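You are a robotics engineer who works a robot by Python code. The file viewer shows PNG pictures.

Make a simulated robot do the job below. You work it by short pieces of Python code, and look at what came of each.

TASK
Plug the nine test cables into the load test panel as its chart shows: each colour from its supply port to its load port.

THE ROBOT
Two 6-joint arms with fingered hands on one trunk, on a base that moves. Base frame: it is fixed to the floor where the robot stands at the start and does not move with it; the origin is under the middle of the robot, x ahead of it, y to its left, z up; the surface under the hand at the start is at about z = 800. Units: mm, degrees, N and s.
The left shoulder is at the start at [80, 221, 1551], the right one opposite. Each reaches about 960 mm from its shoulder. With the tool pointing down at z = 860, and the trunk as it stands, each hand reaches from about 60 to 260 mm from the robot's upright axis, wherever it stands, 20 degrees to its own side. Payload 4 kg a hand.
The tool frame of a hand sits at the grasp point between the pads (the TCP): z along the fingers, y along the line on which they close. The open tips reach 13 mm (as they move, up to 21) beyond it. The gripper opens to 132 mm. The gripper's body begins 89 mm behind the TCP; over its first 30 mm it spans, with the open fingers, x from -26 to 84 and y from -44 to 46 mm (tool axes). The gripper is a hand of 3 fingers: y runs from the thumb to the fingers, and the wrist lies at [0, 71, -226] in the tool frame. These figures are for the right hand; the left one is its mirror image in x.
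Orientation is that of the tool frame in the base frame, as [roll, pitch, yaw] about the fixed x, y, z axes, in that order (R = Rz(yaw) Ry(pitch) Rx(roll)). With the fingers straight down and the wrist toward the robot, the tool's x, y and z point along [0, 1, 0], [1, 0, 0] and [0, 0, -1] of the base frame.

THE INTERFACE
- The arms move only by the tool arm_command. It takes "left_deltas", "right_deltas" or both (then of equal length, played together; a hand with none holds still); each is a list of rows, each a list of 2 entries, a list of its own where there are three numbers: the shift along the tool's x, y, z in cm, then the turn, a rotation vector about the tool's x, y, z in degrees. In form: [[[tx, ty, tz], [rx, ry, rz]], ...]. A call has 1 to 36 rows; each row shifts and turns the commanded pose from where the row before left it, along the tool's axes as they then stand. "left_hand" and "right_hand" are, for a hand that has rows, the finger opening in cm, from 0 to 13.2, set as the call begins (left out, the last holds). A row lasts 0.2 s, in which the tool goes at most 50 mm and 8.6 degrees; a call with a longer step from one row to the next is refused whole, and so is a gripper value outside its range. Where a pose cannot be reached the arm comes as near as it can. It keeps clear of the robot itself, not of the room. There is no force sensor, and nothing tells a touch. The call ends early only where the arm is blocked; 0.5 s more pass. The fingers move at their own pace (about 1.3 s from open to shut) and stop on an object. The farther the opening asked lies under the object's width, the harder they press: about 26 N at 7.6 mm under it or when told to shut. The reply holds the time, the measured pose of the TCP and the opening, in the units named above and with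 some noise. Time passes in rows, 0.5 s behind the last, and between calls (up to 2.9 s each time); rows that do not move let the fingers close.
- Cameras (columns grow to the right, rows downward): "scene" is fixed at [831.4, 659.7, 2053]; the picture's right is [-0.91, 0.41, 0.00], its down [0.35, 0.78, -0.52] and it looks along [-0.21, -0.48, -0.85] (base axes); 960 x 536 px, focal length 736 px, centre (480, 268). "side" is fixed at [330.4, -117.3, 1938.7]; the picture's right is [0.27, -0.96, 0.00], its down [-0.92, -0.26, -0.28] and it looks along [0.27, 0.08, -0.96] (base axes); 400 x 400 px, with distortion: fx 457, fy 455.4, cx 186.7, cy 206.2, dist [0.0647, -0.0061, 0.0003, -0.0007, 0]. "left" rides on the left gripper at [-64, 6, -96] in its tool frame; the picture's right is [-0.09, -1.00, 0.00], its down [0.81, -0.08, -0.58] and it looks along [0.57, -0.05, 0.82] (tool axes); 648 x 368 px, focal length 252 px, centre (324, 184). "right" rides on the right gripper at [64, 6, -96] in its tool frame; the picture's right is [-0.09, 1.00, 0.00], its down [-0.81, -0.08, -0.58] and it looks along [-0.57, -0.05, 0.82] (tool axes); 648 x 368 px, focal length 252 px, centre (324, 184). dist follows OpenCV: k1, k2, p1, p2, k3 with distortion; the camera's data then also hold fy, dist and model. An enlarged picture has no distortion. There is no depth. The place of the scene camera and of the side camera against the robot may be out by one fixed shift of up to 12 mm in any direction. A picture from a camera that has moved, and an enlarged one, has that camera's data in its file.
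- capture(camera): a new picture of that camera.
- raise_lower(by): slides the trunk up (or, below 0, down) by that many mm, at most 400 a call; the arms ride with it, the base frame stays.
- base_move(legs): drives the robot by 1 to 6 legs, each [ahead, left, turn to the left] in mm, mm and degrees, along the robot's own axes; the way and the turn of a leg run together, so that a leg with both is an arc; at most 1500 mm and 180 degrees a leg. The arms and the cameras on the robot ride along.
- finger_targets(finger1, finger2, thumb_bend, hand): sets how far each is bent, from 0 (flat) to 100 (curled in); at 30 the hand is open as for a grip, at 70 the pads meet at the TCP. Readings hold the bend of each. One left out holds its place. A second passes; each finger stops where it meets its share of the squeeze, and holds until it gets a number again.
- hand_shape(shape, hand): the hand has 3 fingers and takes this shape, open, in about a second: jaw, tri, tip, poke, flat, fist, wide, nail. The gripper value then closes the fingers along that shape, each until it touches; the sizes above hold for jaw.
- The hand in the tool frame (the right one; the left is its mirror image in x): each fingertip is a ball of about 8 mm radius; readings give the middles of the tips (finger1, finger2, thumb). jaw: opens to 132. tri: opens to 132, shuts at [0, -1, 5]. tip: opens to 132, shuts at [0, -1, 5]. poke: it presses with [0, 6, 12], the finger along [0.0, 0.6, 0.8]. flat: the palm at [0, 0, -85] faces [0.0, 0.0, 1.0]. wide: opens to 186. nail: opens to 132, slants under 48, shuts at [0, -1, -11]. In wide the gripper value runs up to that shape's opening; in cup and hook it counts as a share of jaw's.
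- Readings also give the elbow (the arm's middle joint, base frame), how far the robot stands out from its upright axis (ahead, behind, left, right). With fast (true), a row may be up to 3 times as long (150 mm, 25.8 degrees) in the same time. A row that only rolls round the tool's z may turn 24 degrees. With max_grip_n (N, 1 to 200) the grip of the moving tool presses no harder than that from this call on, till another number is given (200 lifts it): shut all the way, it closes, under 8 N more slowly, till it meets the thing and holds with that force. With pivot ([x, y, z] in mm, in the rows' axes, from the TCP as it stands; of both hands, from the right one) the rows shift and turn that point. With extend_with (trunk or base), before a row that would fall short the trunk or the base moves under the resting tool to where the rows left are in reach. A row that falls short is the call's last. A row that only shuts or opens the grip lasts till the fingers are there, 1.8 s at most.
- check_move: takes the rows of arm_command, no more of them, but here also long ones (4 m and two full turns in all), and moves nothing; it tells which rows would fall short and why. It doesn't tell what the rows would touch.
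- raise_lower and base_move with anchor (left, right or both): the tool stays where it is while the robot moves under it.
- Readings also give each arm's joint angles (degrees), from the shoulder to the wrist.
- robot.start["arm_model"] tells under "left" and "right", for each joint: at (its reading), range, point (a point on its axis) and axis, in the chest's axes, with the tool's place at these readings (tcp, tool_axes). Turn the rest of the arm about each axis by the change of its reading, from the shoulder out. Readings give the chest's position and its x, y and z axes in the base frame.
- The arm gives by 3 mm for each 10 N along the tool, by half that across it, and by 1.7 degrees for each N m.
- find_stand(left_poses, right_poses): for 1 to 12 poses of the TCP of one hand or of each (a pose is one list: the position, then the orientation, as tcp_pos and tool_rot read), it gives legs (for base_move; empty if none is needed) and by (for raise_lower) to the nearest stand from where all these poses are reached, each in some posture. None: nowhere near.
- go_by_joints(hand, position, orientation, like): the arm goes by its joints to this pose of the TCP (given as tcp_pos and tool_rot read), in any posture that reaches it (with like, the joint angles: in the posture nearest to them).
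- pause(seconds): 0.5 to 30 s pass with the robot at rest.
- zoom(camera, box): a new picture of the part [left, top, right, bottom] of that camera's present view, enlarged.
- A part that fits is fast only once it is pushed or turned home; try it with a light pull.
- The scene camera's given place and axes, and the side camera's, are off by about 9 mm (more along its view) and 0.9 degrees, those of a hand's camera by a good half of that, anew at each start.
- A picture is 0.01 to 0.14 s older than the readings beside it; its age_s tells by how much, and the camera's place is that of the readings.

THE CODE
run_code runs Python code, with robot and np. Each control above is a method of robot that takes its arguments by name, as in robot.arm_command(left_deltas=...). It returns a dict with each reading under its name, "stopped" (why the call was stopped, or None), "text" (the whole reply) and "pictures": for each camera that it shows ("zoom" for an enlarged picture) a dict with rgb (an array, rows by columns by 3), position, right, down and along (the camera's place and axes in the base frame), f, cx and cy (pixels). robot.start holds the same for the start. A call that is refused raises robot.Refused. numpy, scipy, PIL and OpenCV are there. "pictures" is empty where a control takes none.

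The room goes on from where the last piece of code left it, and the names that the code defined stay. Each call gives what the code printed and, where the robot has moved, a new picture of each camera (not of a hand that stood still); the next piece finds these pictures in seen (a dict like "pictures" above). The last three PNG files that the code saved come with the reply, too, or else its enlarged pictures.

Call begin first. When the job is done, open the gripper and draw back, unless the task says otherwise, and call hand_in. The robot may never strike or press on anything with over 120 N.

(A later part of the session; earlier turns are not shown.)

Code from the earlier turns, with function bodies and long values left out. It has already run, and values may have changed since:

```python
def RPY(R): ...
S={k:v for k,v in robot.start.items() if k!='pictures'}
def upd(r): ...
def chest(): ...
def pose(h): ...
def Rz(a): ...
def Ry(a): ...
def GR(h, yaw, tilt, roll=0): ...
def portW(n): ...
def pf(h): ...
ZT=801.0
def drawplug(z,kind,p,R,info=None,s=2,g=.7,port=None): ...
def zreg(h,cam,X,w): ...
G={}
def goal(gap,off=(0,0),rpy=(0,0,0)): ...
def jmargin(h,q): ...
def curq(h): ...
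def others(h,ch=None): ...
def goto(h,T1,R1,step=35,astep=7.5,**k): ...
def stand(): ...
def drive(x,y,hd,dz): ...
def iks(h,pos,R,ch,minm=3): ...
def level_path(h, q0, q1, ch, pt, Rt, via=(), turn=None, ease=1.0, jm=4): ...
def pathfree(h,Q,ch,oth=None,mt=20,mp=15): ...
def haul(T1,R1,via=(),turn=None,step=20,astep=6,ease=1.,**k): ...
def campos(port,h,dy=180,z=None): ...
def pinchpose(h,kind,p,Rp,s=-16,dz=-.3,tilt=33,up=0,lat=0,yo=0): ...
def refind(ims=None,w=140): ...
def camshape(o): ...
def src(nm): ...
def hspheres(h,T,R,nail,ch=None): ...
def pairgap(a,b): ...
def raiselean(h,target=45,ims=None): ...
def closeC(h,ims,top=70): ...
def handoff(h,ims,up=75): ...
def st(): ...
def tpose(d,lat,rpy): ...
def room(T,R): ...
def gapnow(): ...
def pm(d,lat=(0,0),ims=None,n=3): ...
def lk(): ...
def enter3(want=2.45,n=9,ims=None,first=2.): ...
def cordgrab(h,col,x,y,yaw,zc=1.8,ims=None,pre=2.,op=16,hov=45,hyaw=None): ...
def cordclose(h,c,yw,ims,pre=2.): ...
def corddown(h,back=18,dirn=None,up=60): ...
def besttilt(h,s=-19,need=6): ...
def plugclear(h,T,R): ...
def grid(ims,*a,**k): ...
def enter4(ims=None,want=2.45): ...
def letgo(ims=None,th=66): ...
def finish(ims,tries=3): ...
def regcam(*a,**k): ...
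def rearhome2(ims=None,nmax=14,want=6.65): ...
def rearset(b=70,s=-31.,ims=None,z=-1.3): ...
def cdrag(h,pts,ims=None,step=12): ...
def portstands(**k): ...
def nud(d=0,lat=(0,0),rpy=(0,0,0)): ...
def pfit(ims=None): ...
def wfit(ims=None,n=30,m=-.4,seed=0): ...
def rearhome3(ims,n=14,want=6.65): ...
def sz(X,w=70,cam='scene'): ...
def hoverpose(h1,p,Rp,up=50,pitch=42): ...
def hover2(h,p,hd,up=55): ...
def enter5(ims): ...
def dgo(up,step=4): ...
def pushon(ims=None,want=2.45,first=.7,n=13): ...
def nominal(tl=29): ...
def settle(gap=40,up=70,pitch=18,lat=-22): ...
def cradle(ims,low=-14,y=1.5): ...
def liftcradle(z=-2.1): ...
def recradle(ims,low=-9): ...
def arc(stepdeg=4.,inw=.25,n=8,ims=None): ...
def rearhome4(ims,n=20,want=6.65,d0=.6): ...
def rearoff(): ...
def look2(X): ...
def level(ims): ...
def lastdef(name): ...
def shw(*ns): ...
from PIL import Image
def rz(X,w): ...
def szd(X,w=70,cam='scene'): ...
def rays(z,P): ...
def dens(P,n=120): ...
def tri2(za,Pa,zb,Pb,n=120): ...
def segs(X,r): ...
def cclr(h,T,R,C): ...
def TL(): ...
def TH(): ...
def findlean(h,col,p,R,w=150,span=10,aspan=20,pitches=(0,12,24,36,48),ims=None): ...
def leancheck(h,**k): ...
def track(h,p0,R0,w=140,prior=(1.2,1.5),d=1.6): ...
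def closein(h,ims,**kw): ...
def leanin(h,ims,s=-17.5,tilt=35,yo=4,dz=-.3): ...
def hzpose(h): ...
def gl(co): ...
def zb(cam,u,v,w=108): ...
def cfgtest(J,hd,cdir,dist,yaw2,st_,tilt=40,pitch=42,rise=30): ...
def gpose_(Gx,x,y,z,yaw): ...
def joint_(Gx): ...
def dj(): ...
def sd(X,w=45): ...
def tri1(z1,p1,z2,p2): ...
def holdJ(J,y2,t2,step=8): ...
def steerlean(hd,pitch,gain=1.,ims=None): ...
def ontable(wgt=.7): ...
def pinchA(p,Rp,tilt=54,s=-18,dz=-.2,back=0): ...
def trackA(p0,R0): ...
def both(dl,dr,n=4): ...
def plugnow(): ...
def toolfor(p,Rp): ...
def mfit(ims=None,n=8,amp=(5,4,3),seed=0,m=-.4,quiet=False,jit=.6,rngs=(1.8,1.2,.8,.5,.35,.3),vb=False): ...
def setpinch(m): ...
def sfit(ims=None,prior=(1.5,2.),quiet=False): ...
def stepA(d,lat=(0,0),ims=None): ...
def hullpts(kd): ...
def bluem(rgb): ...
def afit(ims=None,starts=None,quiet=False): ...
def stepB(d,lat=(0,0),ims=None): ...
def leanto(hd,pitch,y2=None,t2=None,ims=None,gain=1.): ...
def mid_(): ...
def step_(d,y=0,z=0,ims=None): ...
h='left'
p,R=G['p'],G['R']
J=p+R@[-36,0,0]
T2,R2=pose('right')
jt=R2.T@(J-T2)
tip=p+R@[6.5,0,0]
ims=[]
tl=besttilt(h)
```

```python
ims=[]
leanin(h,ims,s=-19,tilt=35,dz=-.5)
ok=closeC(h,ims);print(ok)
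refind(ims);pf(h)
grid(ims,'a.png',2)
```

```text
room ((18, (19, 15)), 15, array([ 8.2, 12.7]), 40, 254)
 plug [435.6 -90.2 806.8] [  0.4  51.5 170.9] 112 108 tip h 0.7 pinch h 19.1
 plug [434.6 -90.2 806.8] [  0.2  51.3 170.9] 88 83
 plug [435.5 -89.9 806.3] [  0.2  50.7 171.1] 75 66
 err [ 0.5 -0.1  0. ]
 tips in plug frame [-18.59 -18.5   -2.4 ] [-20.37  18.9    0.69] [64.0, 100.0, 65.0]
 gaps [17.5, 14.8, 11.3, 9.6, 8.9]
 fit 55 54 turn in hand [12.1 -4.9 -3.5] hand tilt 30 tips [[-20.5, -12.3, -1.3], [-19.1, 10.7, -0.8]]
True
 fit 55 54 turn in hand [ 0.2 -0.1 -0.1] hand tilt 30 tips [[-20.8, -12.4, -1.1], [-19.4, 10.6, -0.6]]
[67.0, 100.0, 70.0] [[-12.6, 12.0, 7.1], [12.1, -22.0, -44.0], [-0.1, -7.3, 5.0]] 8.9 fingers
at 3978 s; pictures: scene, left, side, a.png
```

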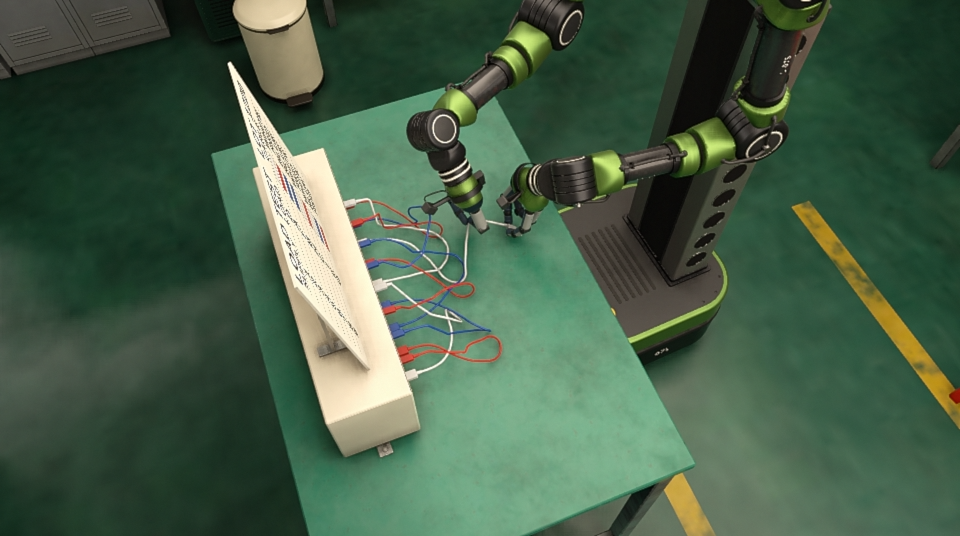

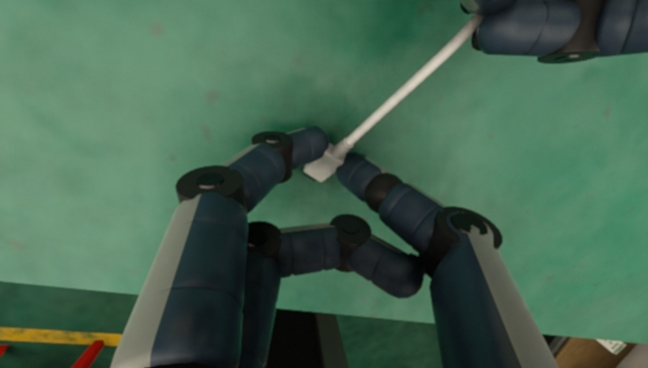

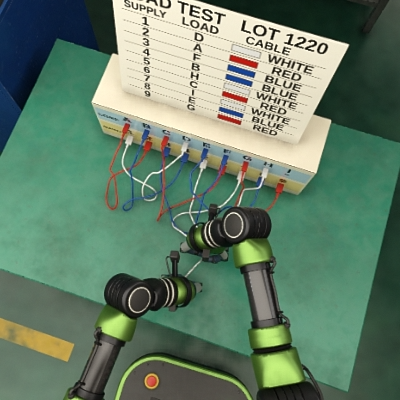

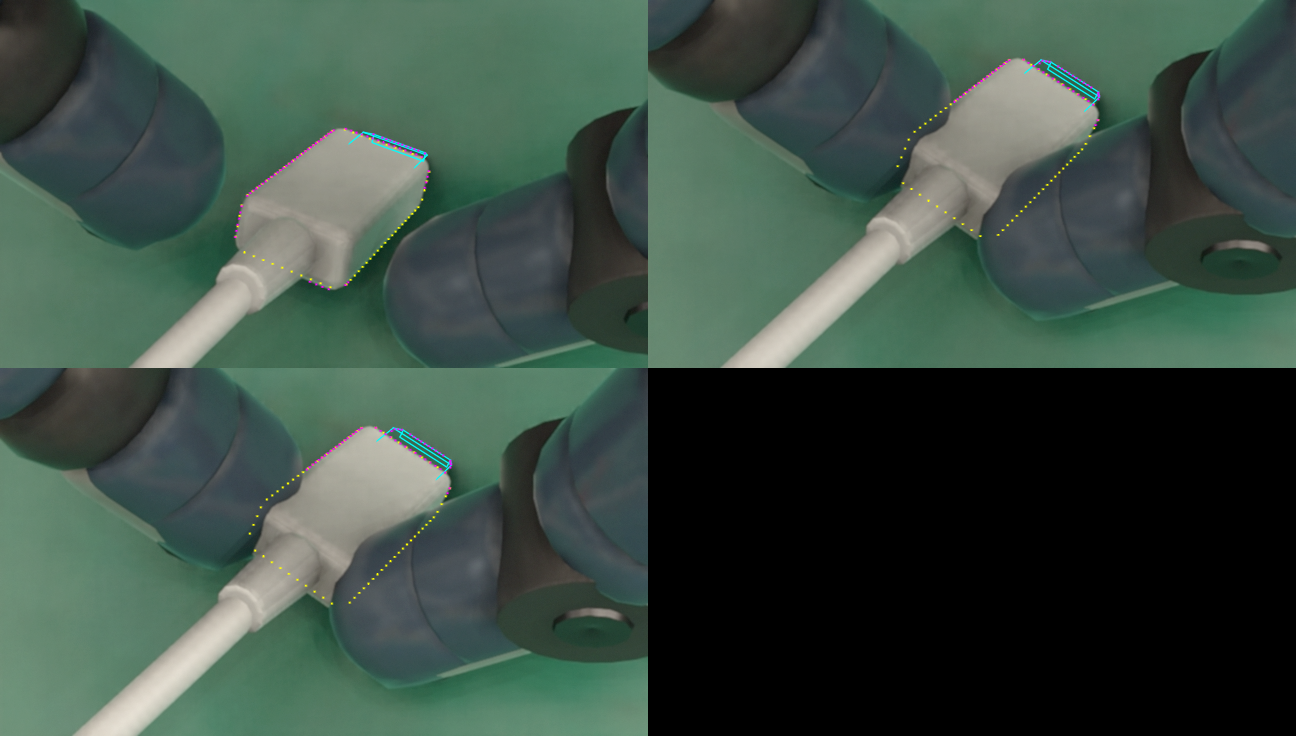

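```python
ims=[]
upd(robot.raise_lower(by=10.))
r=upd(robot.base_move(legs=[[-55.,-45.,0]]));print(r['stopped'],stand(),hzpose('right'))
Image.fromarray(sz(np.array([590,-120,830]),170,'scene')).save('b.png')
refind(ims);pf(h)
z=robot.zoom(camera='side',box=[140,140,320,320])['pictures']['zoom']
Image.fromarray(z['rgb']).resize((720,720),Image.LANCZOS).save('a.png')
```

```text
None [ -54.  -243.7   -0.  -127.1] [ 465.6 -166.2   56. ]
 fit 54 51 turn in hand [ 0.1  1.9 -0.2] hand tilt 31 tips [[-20.5, -12.4, -1.0], [-19.2, 10.7, -0.5]]
[67.0, 100.0, 70.0] [[-12.6, 12.0, 7.1], [12.1, -22.0, -44.0], [-0.1, -7.3, 5.0]] 8.9 fingers
at 3980 s; pictures: scene, right, left, side, b.png, a.png
```

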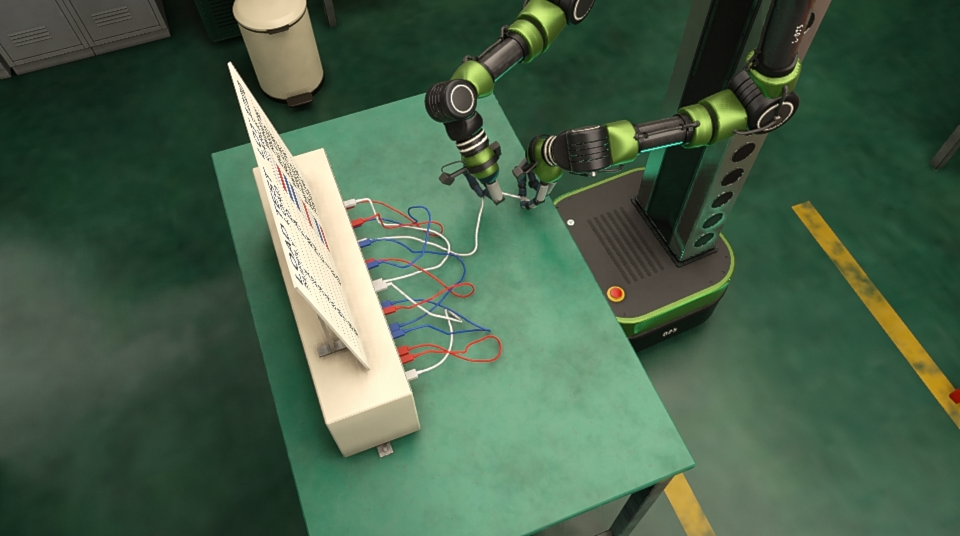

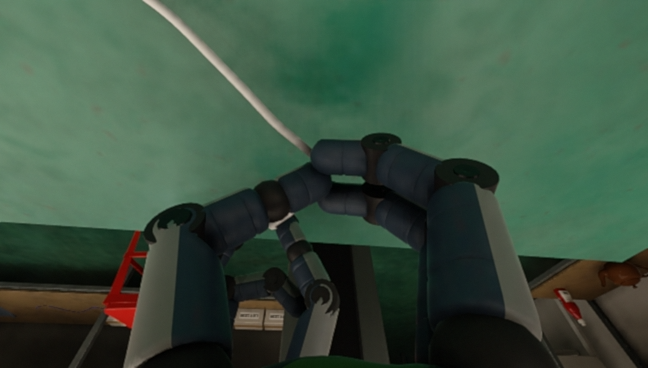

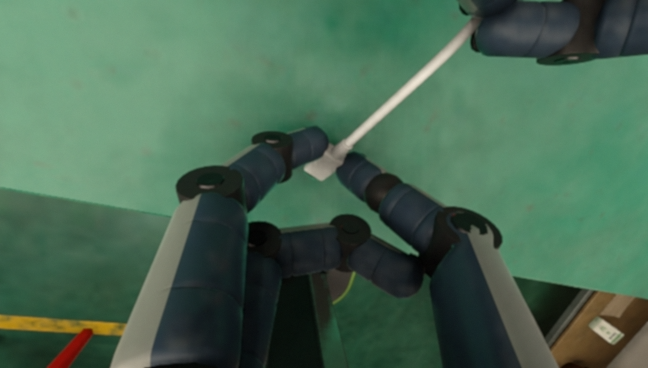

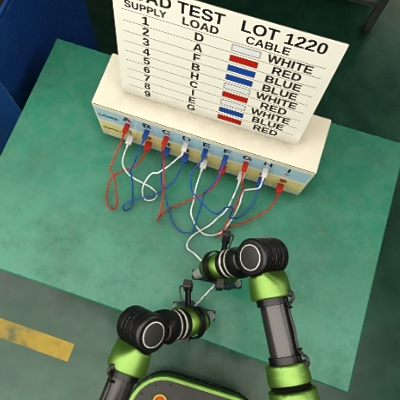

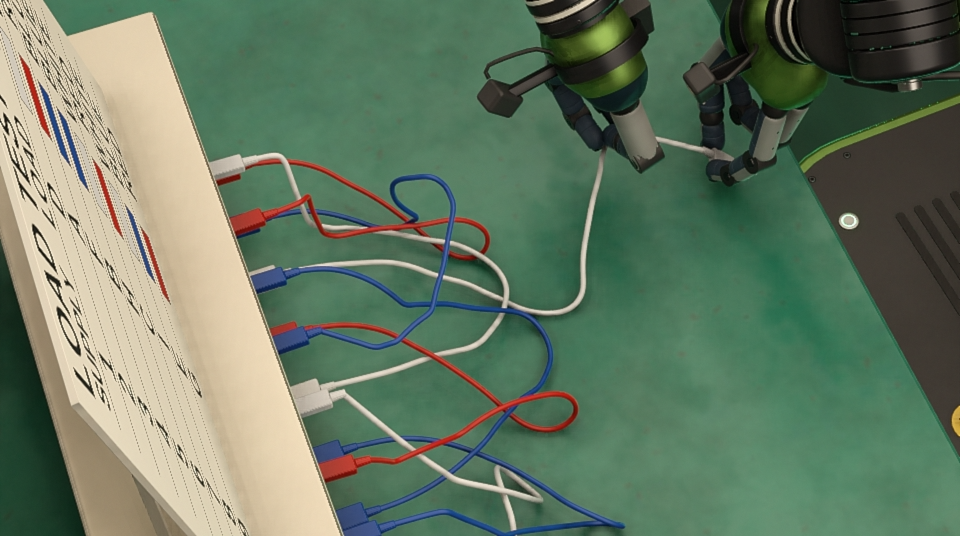

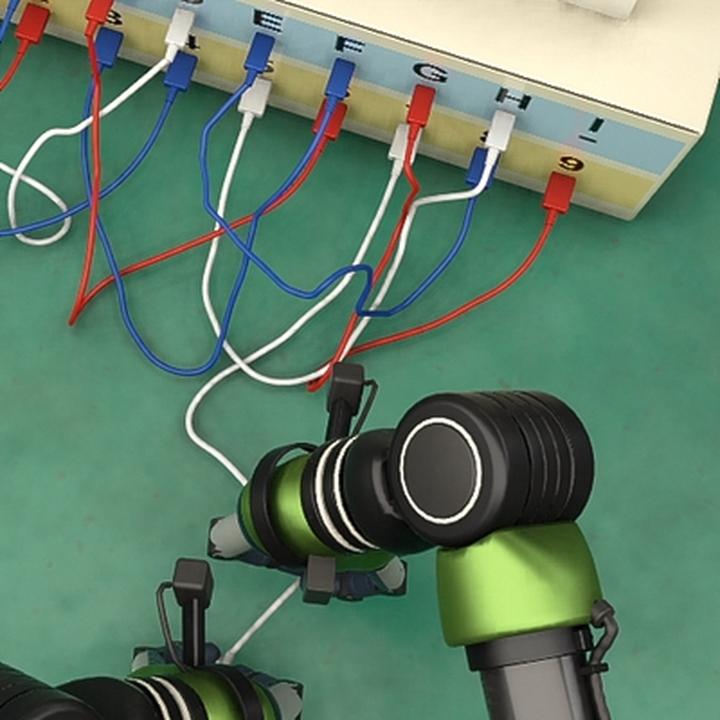

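```python
ims=[]
r=upd(robot.base_move(legs=[[-15.,-70.,0]]));print(r['stopped'],stand(),hzpose('right'))
Image.fromarray(sz(np.array([590,-160,830]),170,'scene')).save('b.png')
refind(ims);pf(h)
z=robot.zoom(camera='side',box=[140,140,320,320])['pictures']['zoom']
Image.fromarray(z['rgb']).resize((720,720),Image.LANCZOS).save('a.png')
```

```text
None [ -67.3 -311.8    0.3 -126.2] [ 450.2 -235.    56.5]
 fit 55 53 turn in hand [0.1 1.1 0.6] hand tilt 32 tips [[-21.3, -12.4, -0.9], [-19.8, 10.6, -0.4]]
[67.0, 100.0, 70.0] [[-12.6, 12.0, 7.1], [12.1, -22.0, -44.0], [-0.1, -7.3, 5.0]] 8.9 fingers
at 3982 s; pictures: scene, right, left, side, b.png, a.png
```

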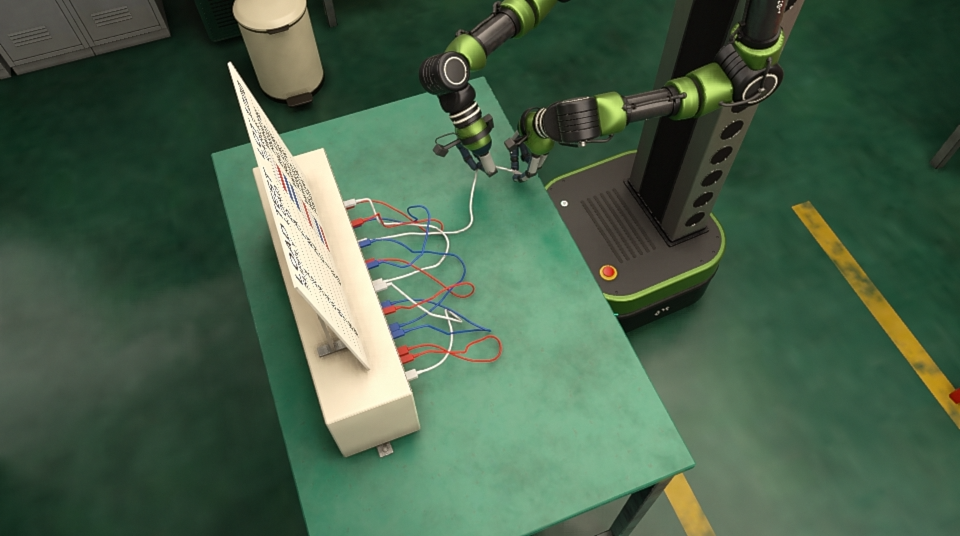

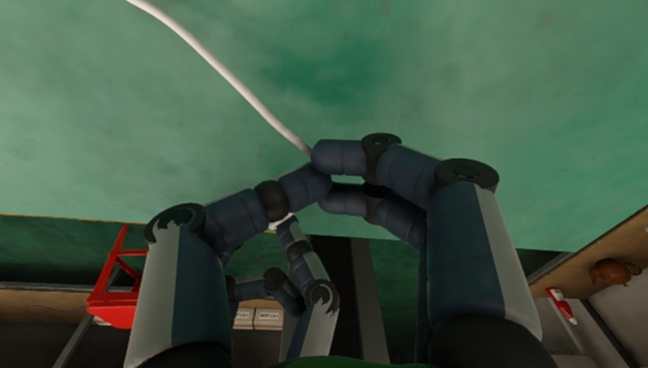

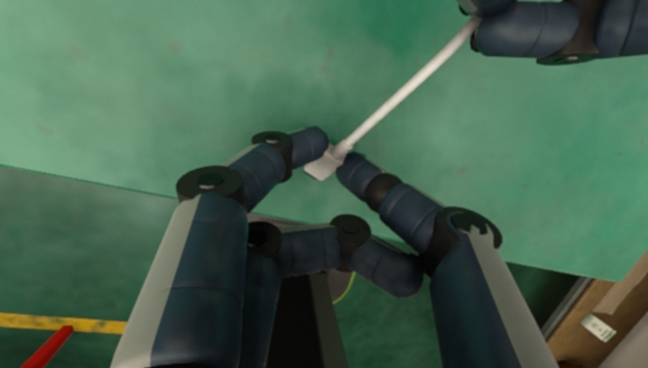

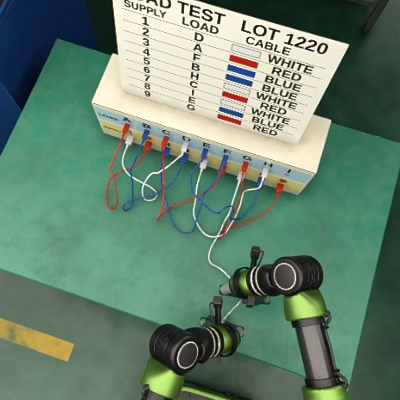

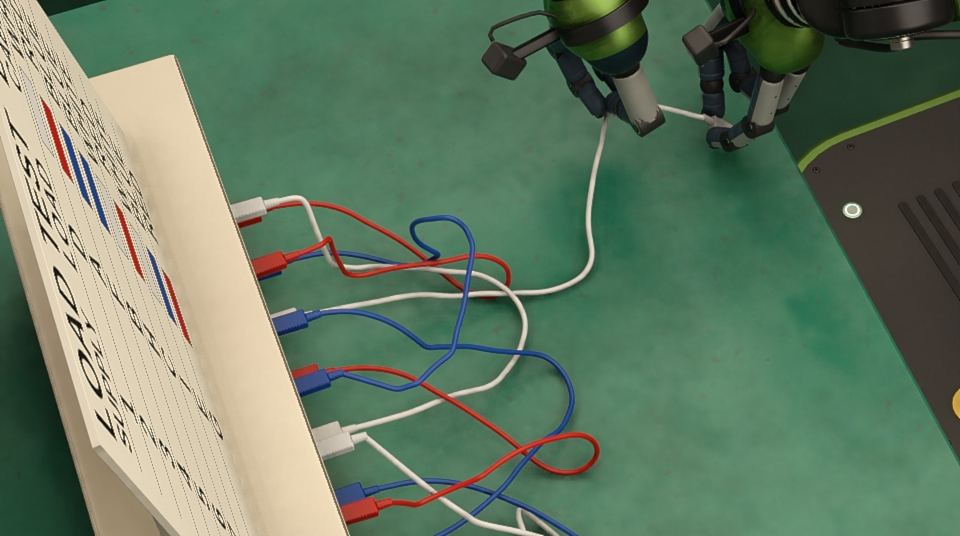

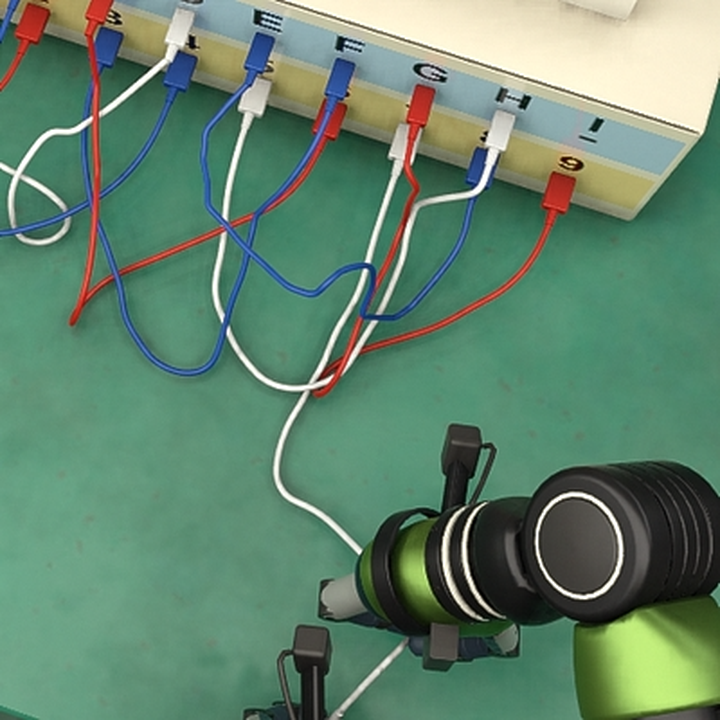

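```python
ims=[]
handoff(h,ims,up=30)
G['port']='I'
print(plugclear(h,*goal(-3)))
for s_ in portstands(top=10,dzs=(-60,-80,-100,-140)): print(s_)
print(stand(),plugnow()[0],RPY(plugnow()[1]))
grid(ims,'a.png',2)
```

```text
fit 57 55 turn in hand [-0.5 -0.8 -0.1] hand tilt 32 tips [[-21.8, -12.5, -0.7], [-20.4, 10.5, -0.1]]
[67.0, 100.0, 70.0] [[-12.6, 12.0, 7.1], [12.1, -22.0, -44.0], [-0.1, -7.3, 5.0]] 8.9 fingers
[(5, 'H', 11, 36.0), (42, 'G', 12, 56.0)]
((0, -300, 0, -100), 18)
((0, -300, 0, -80), 12)
((0, -300, 0, -140), 12)
((0, -350, 0, -100), 17)
((0, -250, 0, -140), 13)
((0, -350, 0, -80), 21)
((0, -400, 0, -140), 12)
((0, -350, 0, -60), 16)
((0, -350, 0, -140), 11)
((0, -400, 0, -100), 18)
[ -67.4 -311.9    0.3 -127.1] [ 364.91 -201.19  845.01] [  8.49  48.14 165.97]
at 3995 s; pictures: scene, right, left, side, a.png
```

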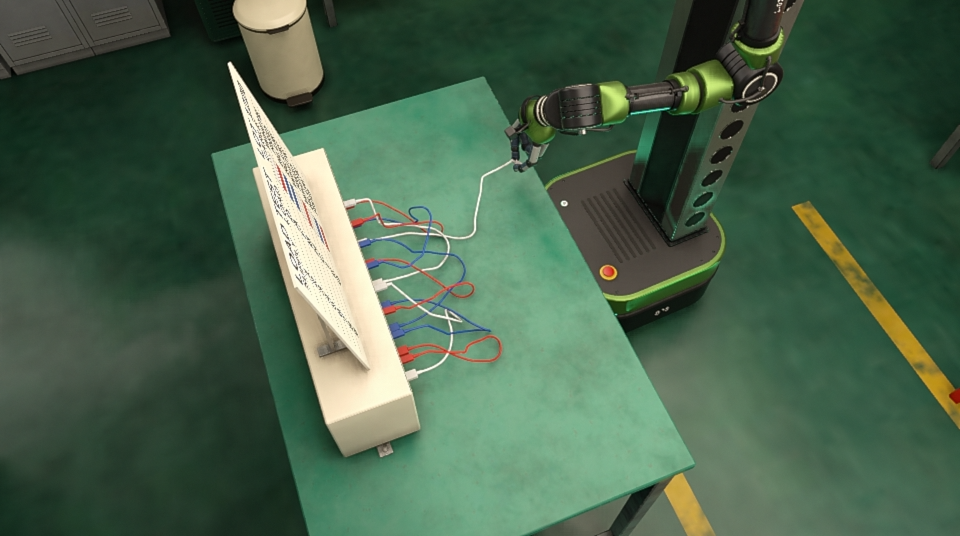

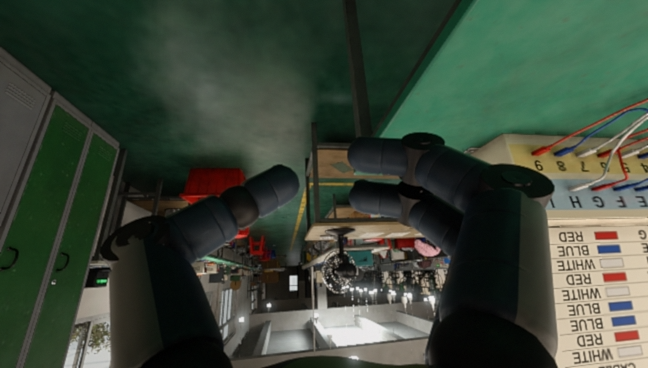

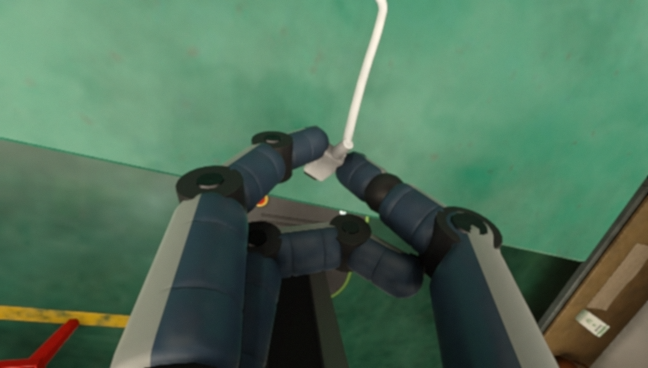

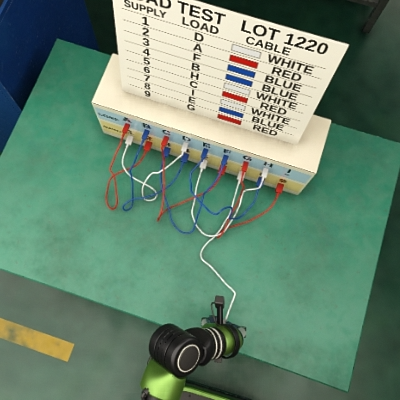

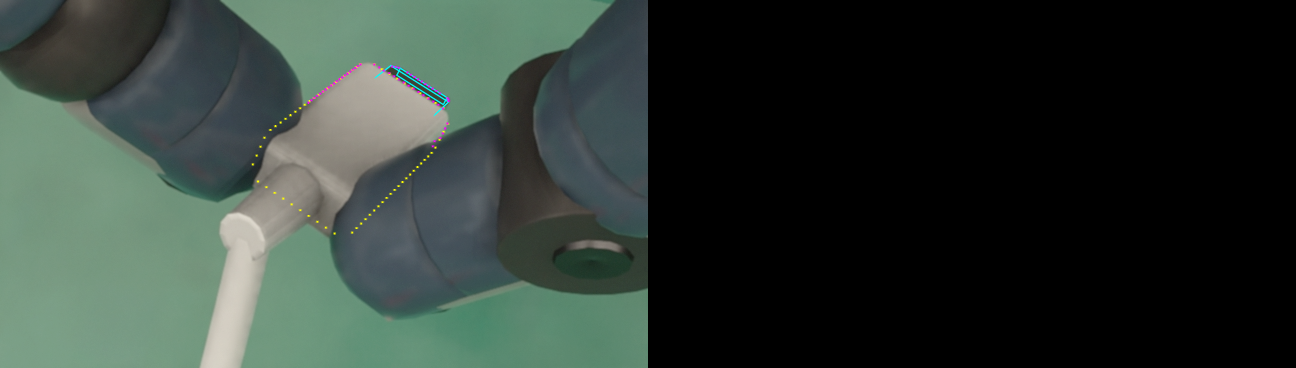

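```python
drive(0,-350,0,-85)
print(plugnow()[0],RPY(plugnow()[1]))
ch=chest()
for pt,hd in(([600,-290,935],0),([630,-280,935],0),([650,-270,935],-3),([620,-250,945],-3),([660,-262,930],-3)):
    T1,R1=toolfor(pt,Rz(hd)@Ry(4));g=iks(h,T1,R1,ch,1)
    if not g: print(pt,'no');continue
    Q,tl=level_path(h,curq(h),g[0],ch,G['pt'],G['Rt'],[[480,-260,910],[560,-280,935]],hd-166,1.)
    print(pt,hd,round(jmargin(h,g[0])),Q is not None and pathfree(h,Q,ch,others(h,ch)),tl)
```

```text
stand [  -3.7 -348.1    0.4  -86.5]
[ 430.25 -239.49  844.7 ] [  8.43  48.23 165.92]
[600, -290, 935] 0 7 True 28.236249179535342
[630, -280, 935] 0 9 True 28.553668780603896
[650, -270, 935] -3 13 True 28.88346037517493
[620, -250, 945] -3 10 True 28.702982515834425
[660, -262, 930] -3 14 True 28.94478882275985
at 3998 s; pictures: scene, right, left, side
```

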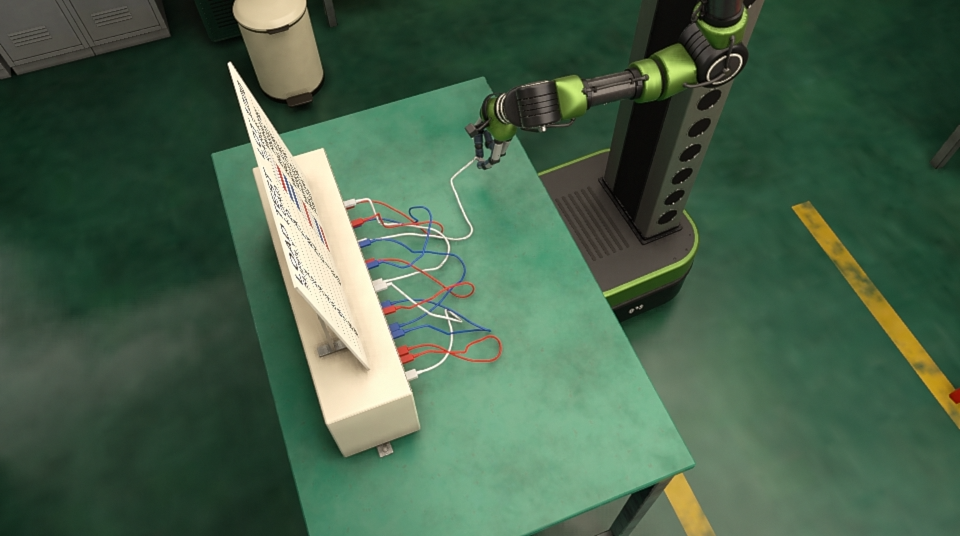

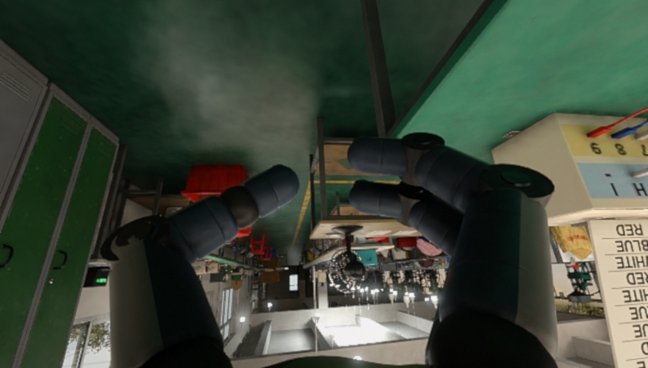

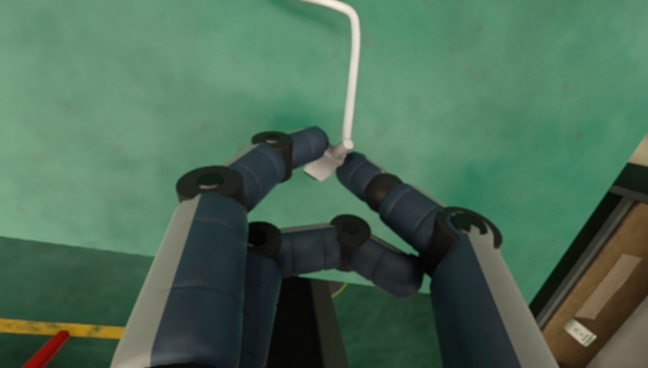

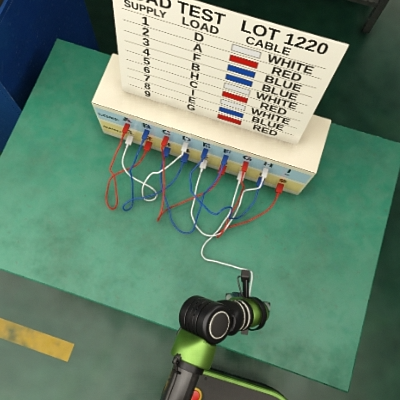

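```python
ims=[]
T1,R1=toolfor([630,-280,938],Rz(0)@Ry(4));haul(T1,R1,via=[[480,-260,910],[560,-280,935]],turn=-166,step=12,astep=4)
refind(ims);pf(h)
Image.fromarray(sz(np.array([640,-220,870]),150,'scene')).save('b.png')
grid(ims[:1],'a.png',1)
```

```text
fit 67 56 turn in hand [ 5.8 -2.3  2.6] hand tilt 29 tips [[-21.3, -13.1, 1.1], [-20.7, 12.3, -0.3]]
[66.0, 100.0, 72.0] [[-12.1, 13.1, 6.8], [12.1, -22.0, -44.0], [0.2, -8.8, 2.9]] 9.1 fingers
at 4011 s; pictures: scene, left, side, b.png, a.png
```

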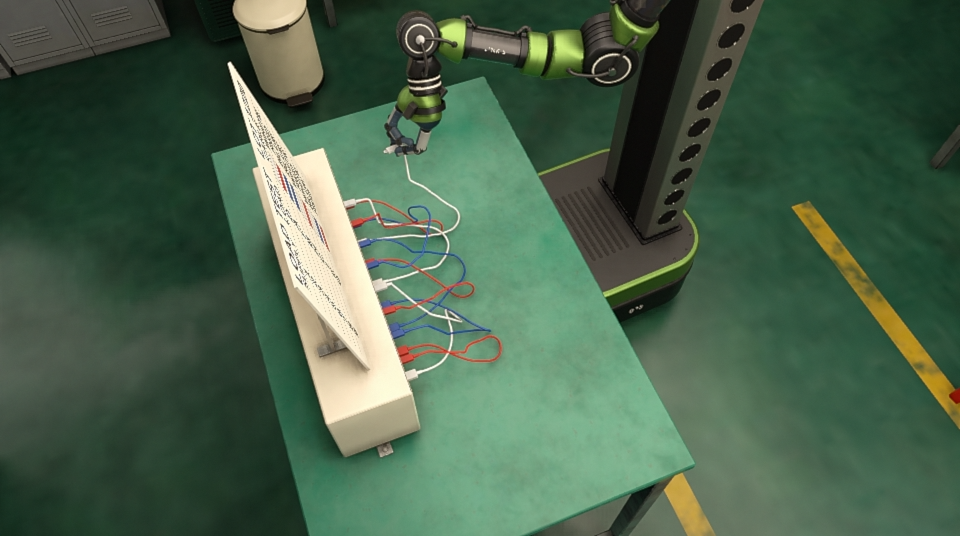

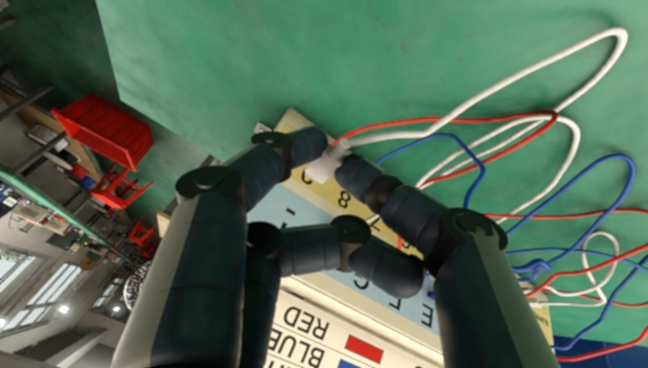

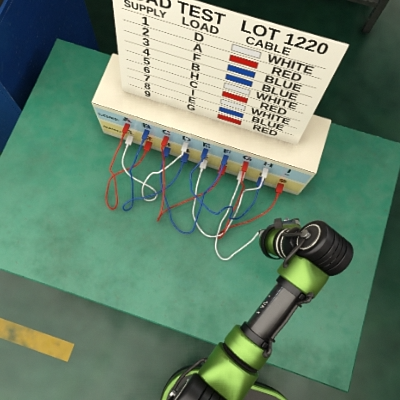

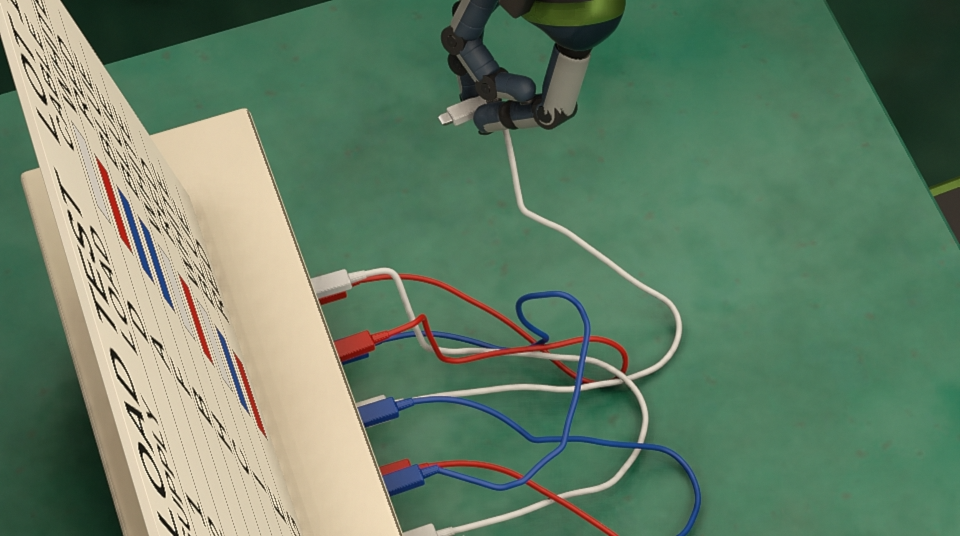

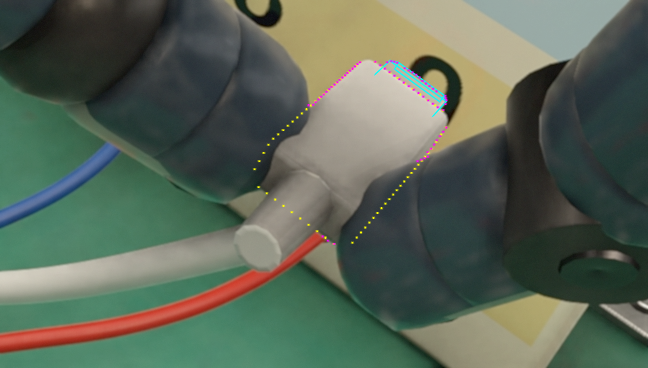

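```python
ims=[]
port='I'
T,R=goal(45);haul(T+[0,-4,6],R,turn=0,step=8,astep=4)
refind();pf(h)
camshape('right');goto(*campos(port,h))
mfit(ims)
Image.fromarray(sz(np.array([660,-230,870]),130,'scene')).save('b.png')
grid(ims,'a.png',2)
```

```text
fit 64 55 turn in hand [0.7 1.5 0.7] hand tilt 30 tips [[-21.1, -12.8, 0.5], [-20.2, 12.6, -1.1]]
[66.0, 100.0, 72.0] [[-12.1, 13.1, 6.8], [12.1, -22.0, -44.0], [0.2, -8.8, 2.9]] 9.1 fingers
 inl 103 / 121 k 8 tip [-44.06  -4.75   6.38] rpy [0.5 1.  0.8] tilt 30.6 pinch [-20.1  -0.   -0.4] 9.1 clear (np.float64(60.0), 5)
at 4020 s; pictures: scene, right, left, side, b.png, a.png
```

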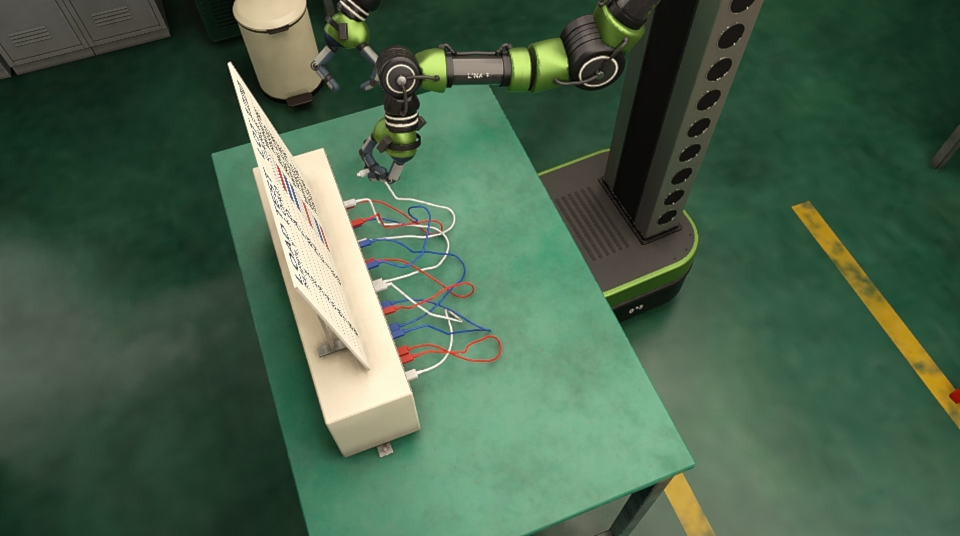

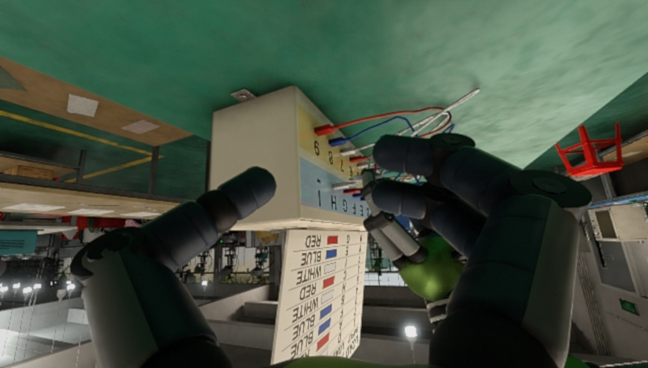

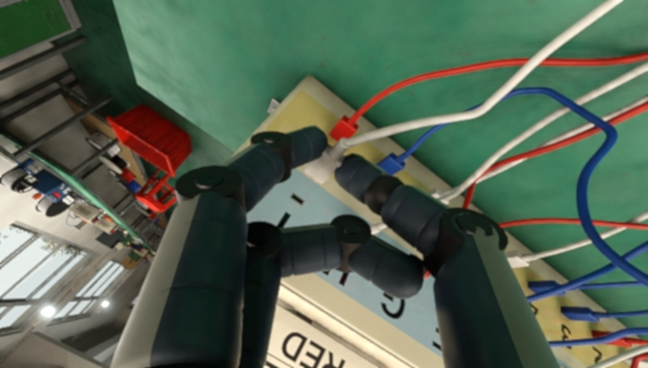

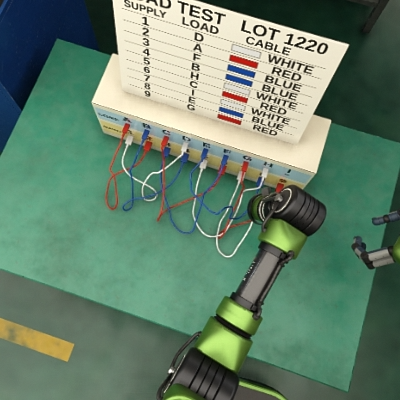

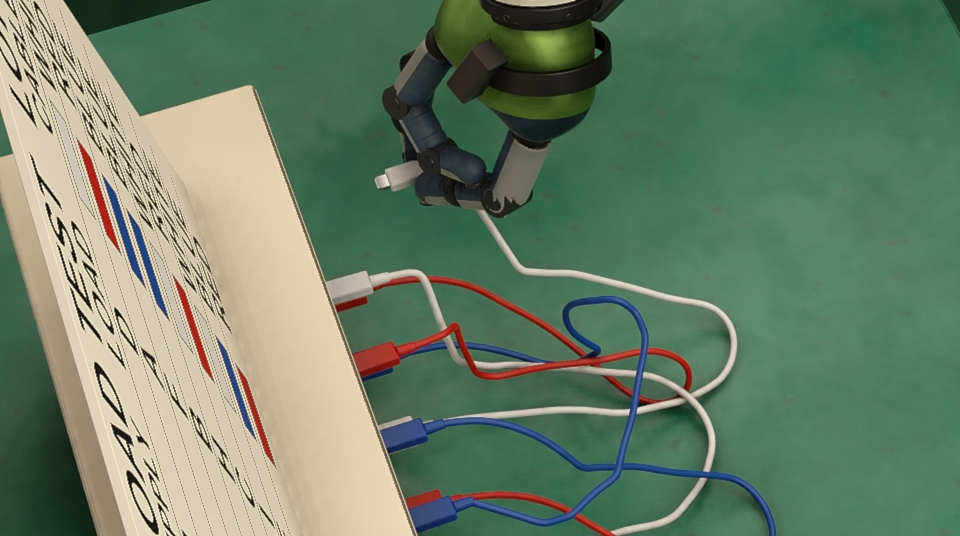

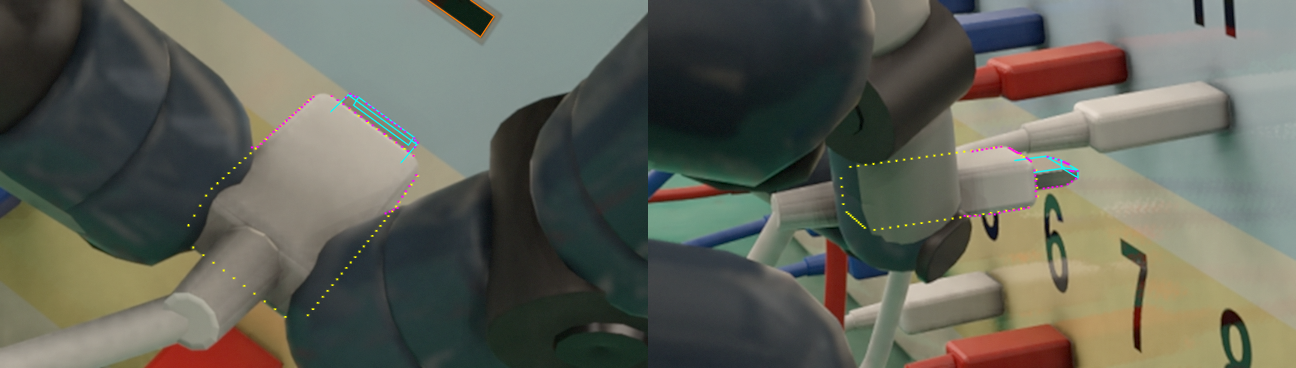

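```python
ims=[]
settle(gap=25,up=45,pitch=12,lat=-15)
mfit(ims)
print(plugclear(h,*goal(-3)),S['left_bend'])
Image.fromarray(sz(np.array([660,-230,870]),130,'scene')).save('b.png')
grid(ims,'a.png',2)
```

```text
inl 87 / 114 k 3 tip [-25.     0.93  -0.2 ] rpy [ 0.5 -0.4 -0.3] tilt 30.3 pinch [-19.8  -0.1   0. ] 9.1 clear (np.float64(41.3), 5)
 clear 1 [148.  39. 129.]
 inl 113 / 133 k 4 tip [-25.01   1.23   6.14] rpy [ 0.3 -0.4  0.1] tilt 30.4 pinch [-20.1   0.   -0.4] 9.1 clear (np.float64(42.8), 5)
 inl 81 / 114 k 3 tip [-13.28  -0.26  -0.19] rpy [0.  0.7 0.3] tilt 30.7 pinch [-18.7   0.3  -1.3] 9.1 clear (np.float64(28.5), 5)
 inl 80 / 121 k 6 tip [-3.16  0.65  0.42] rpy [ 0.3 -0.5 -0.1] tilt 30.5 pinch [-19.7   0.1  -0.7] 9.1 clear (np.float64(19.7), 5)
 inl 75 / 122 k 7 tip [-2.96  0.71  0.33] rpy [0.3 0.2 0.1] tilt 31.1 pinch [-19.9   0.1  -0.9] 9.1 clear (np.float64(19.7), 5)
[(1, 'H', 11, 36.0), (31, 'G', 12, 52.0)] [66.0, 100.0, 72.0]
at 4028 s; pictures: scene, left, side, b.png, a.png
```

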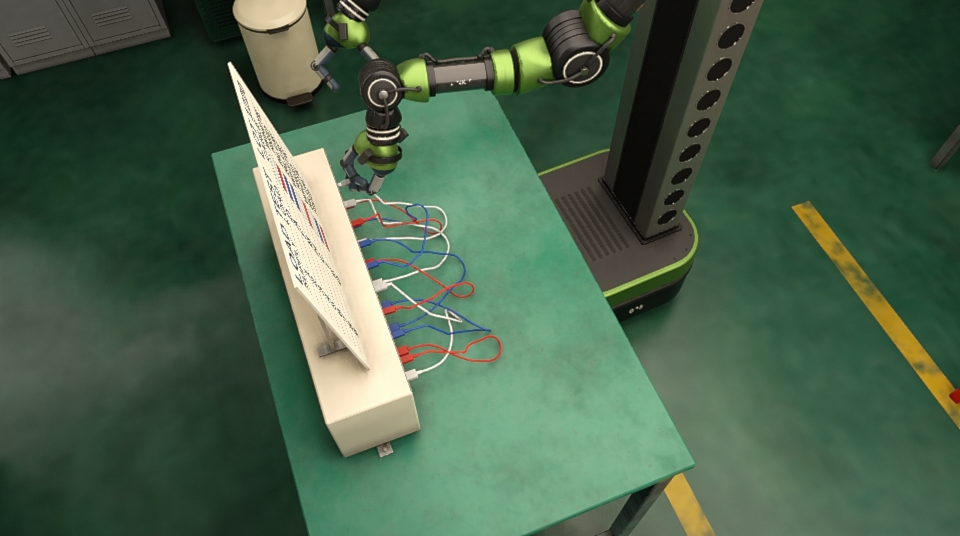

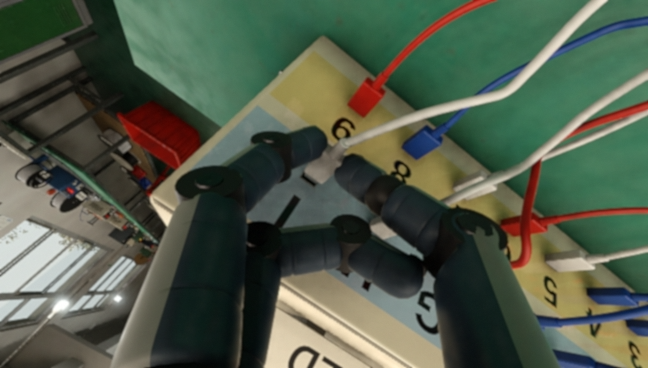

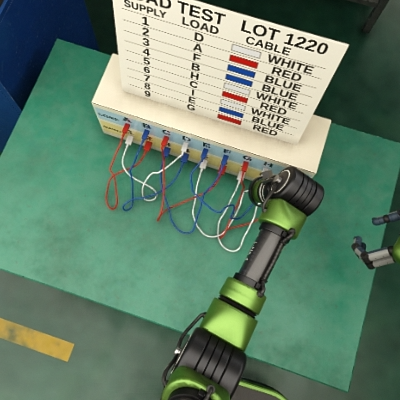

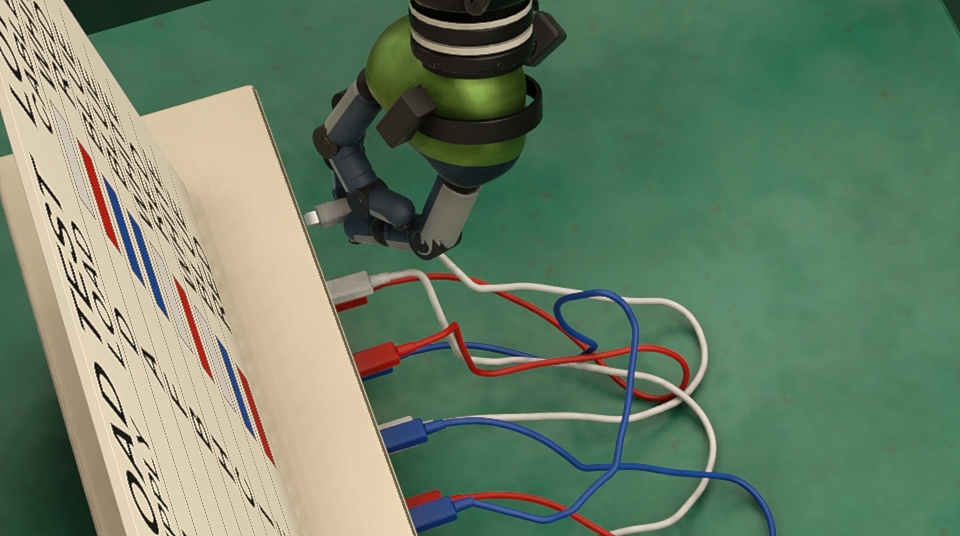

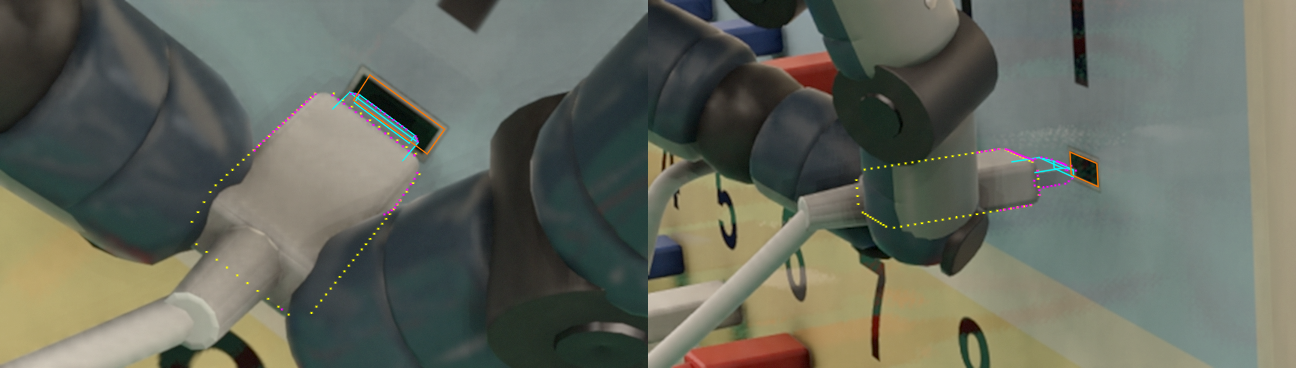

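```python
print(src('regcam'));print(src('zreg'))
ims=[]
for k in range(2):
    cam=regcam('left',portW('I'),verbose=True)
    z=zreg('left',cam,portW('I'),50)
    print(np.round(cam[0],2))
    ims.append(drawplug(z,'C',G['p'],G['R'],None,s=1,port='I'))
grid(ims,'a.png',2)
```

```text
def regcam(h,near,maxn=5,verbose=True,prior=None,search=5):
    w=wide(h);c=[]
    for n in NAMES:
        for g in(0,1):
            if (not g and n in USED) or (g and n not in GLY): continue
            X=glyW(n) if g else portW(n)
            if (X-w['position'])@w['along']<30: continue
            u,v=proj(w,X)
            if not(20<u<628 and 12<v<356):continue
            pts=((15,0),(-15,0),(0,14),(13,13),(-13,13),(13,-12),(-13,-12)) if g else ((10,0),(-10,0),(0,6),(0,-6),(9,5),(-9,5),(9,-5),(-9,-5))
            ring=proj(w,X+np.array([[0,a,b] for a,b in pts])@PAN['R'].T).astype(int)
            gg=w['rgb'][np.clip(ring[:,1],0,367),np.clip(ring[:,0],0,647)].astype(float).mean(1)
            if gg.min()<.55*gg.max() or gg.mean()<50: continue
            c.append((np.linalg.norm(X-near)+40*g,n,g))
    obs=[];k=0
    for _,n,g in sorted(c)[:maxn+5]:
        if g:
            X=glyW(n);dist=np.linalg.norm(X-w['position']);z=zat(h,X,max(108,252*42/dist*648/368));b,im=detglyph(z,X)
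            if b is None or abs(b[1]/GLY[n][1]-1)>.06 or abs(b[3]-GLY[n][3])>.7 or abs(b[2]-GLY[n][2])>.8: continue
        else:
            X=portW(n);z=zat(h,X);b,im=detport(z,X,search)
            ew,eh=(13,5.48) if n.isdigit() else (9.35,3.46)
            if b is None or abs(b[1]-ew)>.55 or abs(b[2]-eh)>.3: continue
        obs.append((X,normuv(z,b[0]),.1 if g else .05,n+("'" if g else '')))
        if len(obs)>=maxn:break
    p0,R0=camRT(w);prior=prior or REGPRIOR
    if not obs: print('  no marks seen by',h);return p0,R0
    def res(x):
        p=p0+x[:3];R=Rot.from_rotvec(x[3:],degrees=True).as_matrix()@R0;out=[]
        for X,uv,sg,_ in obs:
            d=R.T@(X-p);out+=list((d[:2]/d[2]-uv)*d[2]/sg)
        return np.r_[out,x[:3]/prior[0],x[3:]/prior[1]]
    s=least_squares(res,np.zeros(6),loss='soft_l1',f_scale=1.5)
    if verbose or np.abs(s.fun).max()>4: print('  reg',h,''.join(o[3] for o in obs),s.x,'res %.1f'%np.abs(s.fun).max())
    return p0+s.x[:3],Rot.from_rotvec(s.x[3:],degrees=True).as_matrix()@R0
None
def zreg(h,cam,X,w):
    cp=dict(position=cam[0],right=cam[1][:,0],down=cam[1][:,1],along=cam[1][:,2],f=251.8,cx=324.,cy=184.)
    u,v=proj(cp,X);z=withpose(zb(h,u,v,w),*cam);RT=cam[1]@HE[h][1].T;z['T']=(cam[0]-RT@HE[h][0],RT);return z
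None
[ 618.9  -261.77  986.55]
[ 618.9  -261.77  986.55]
at 4028 s; pictures: a.png
```

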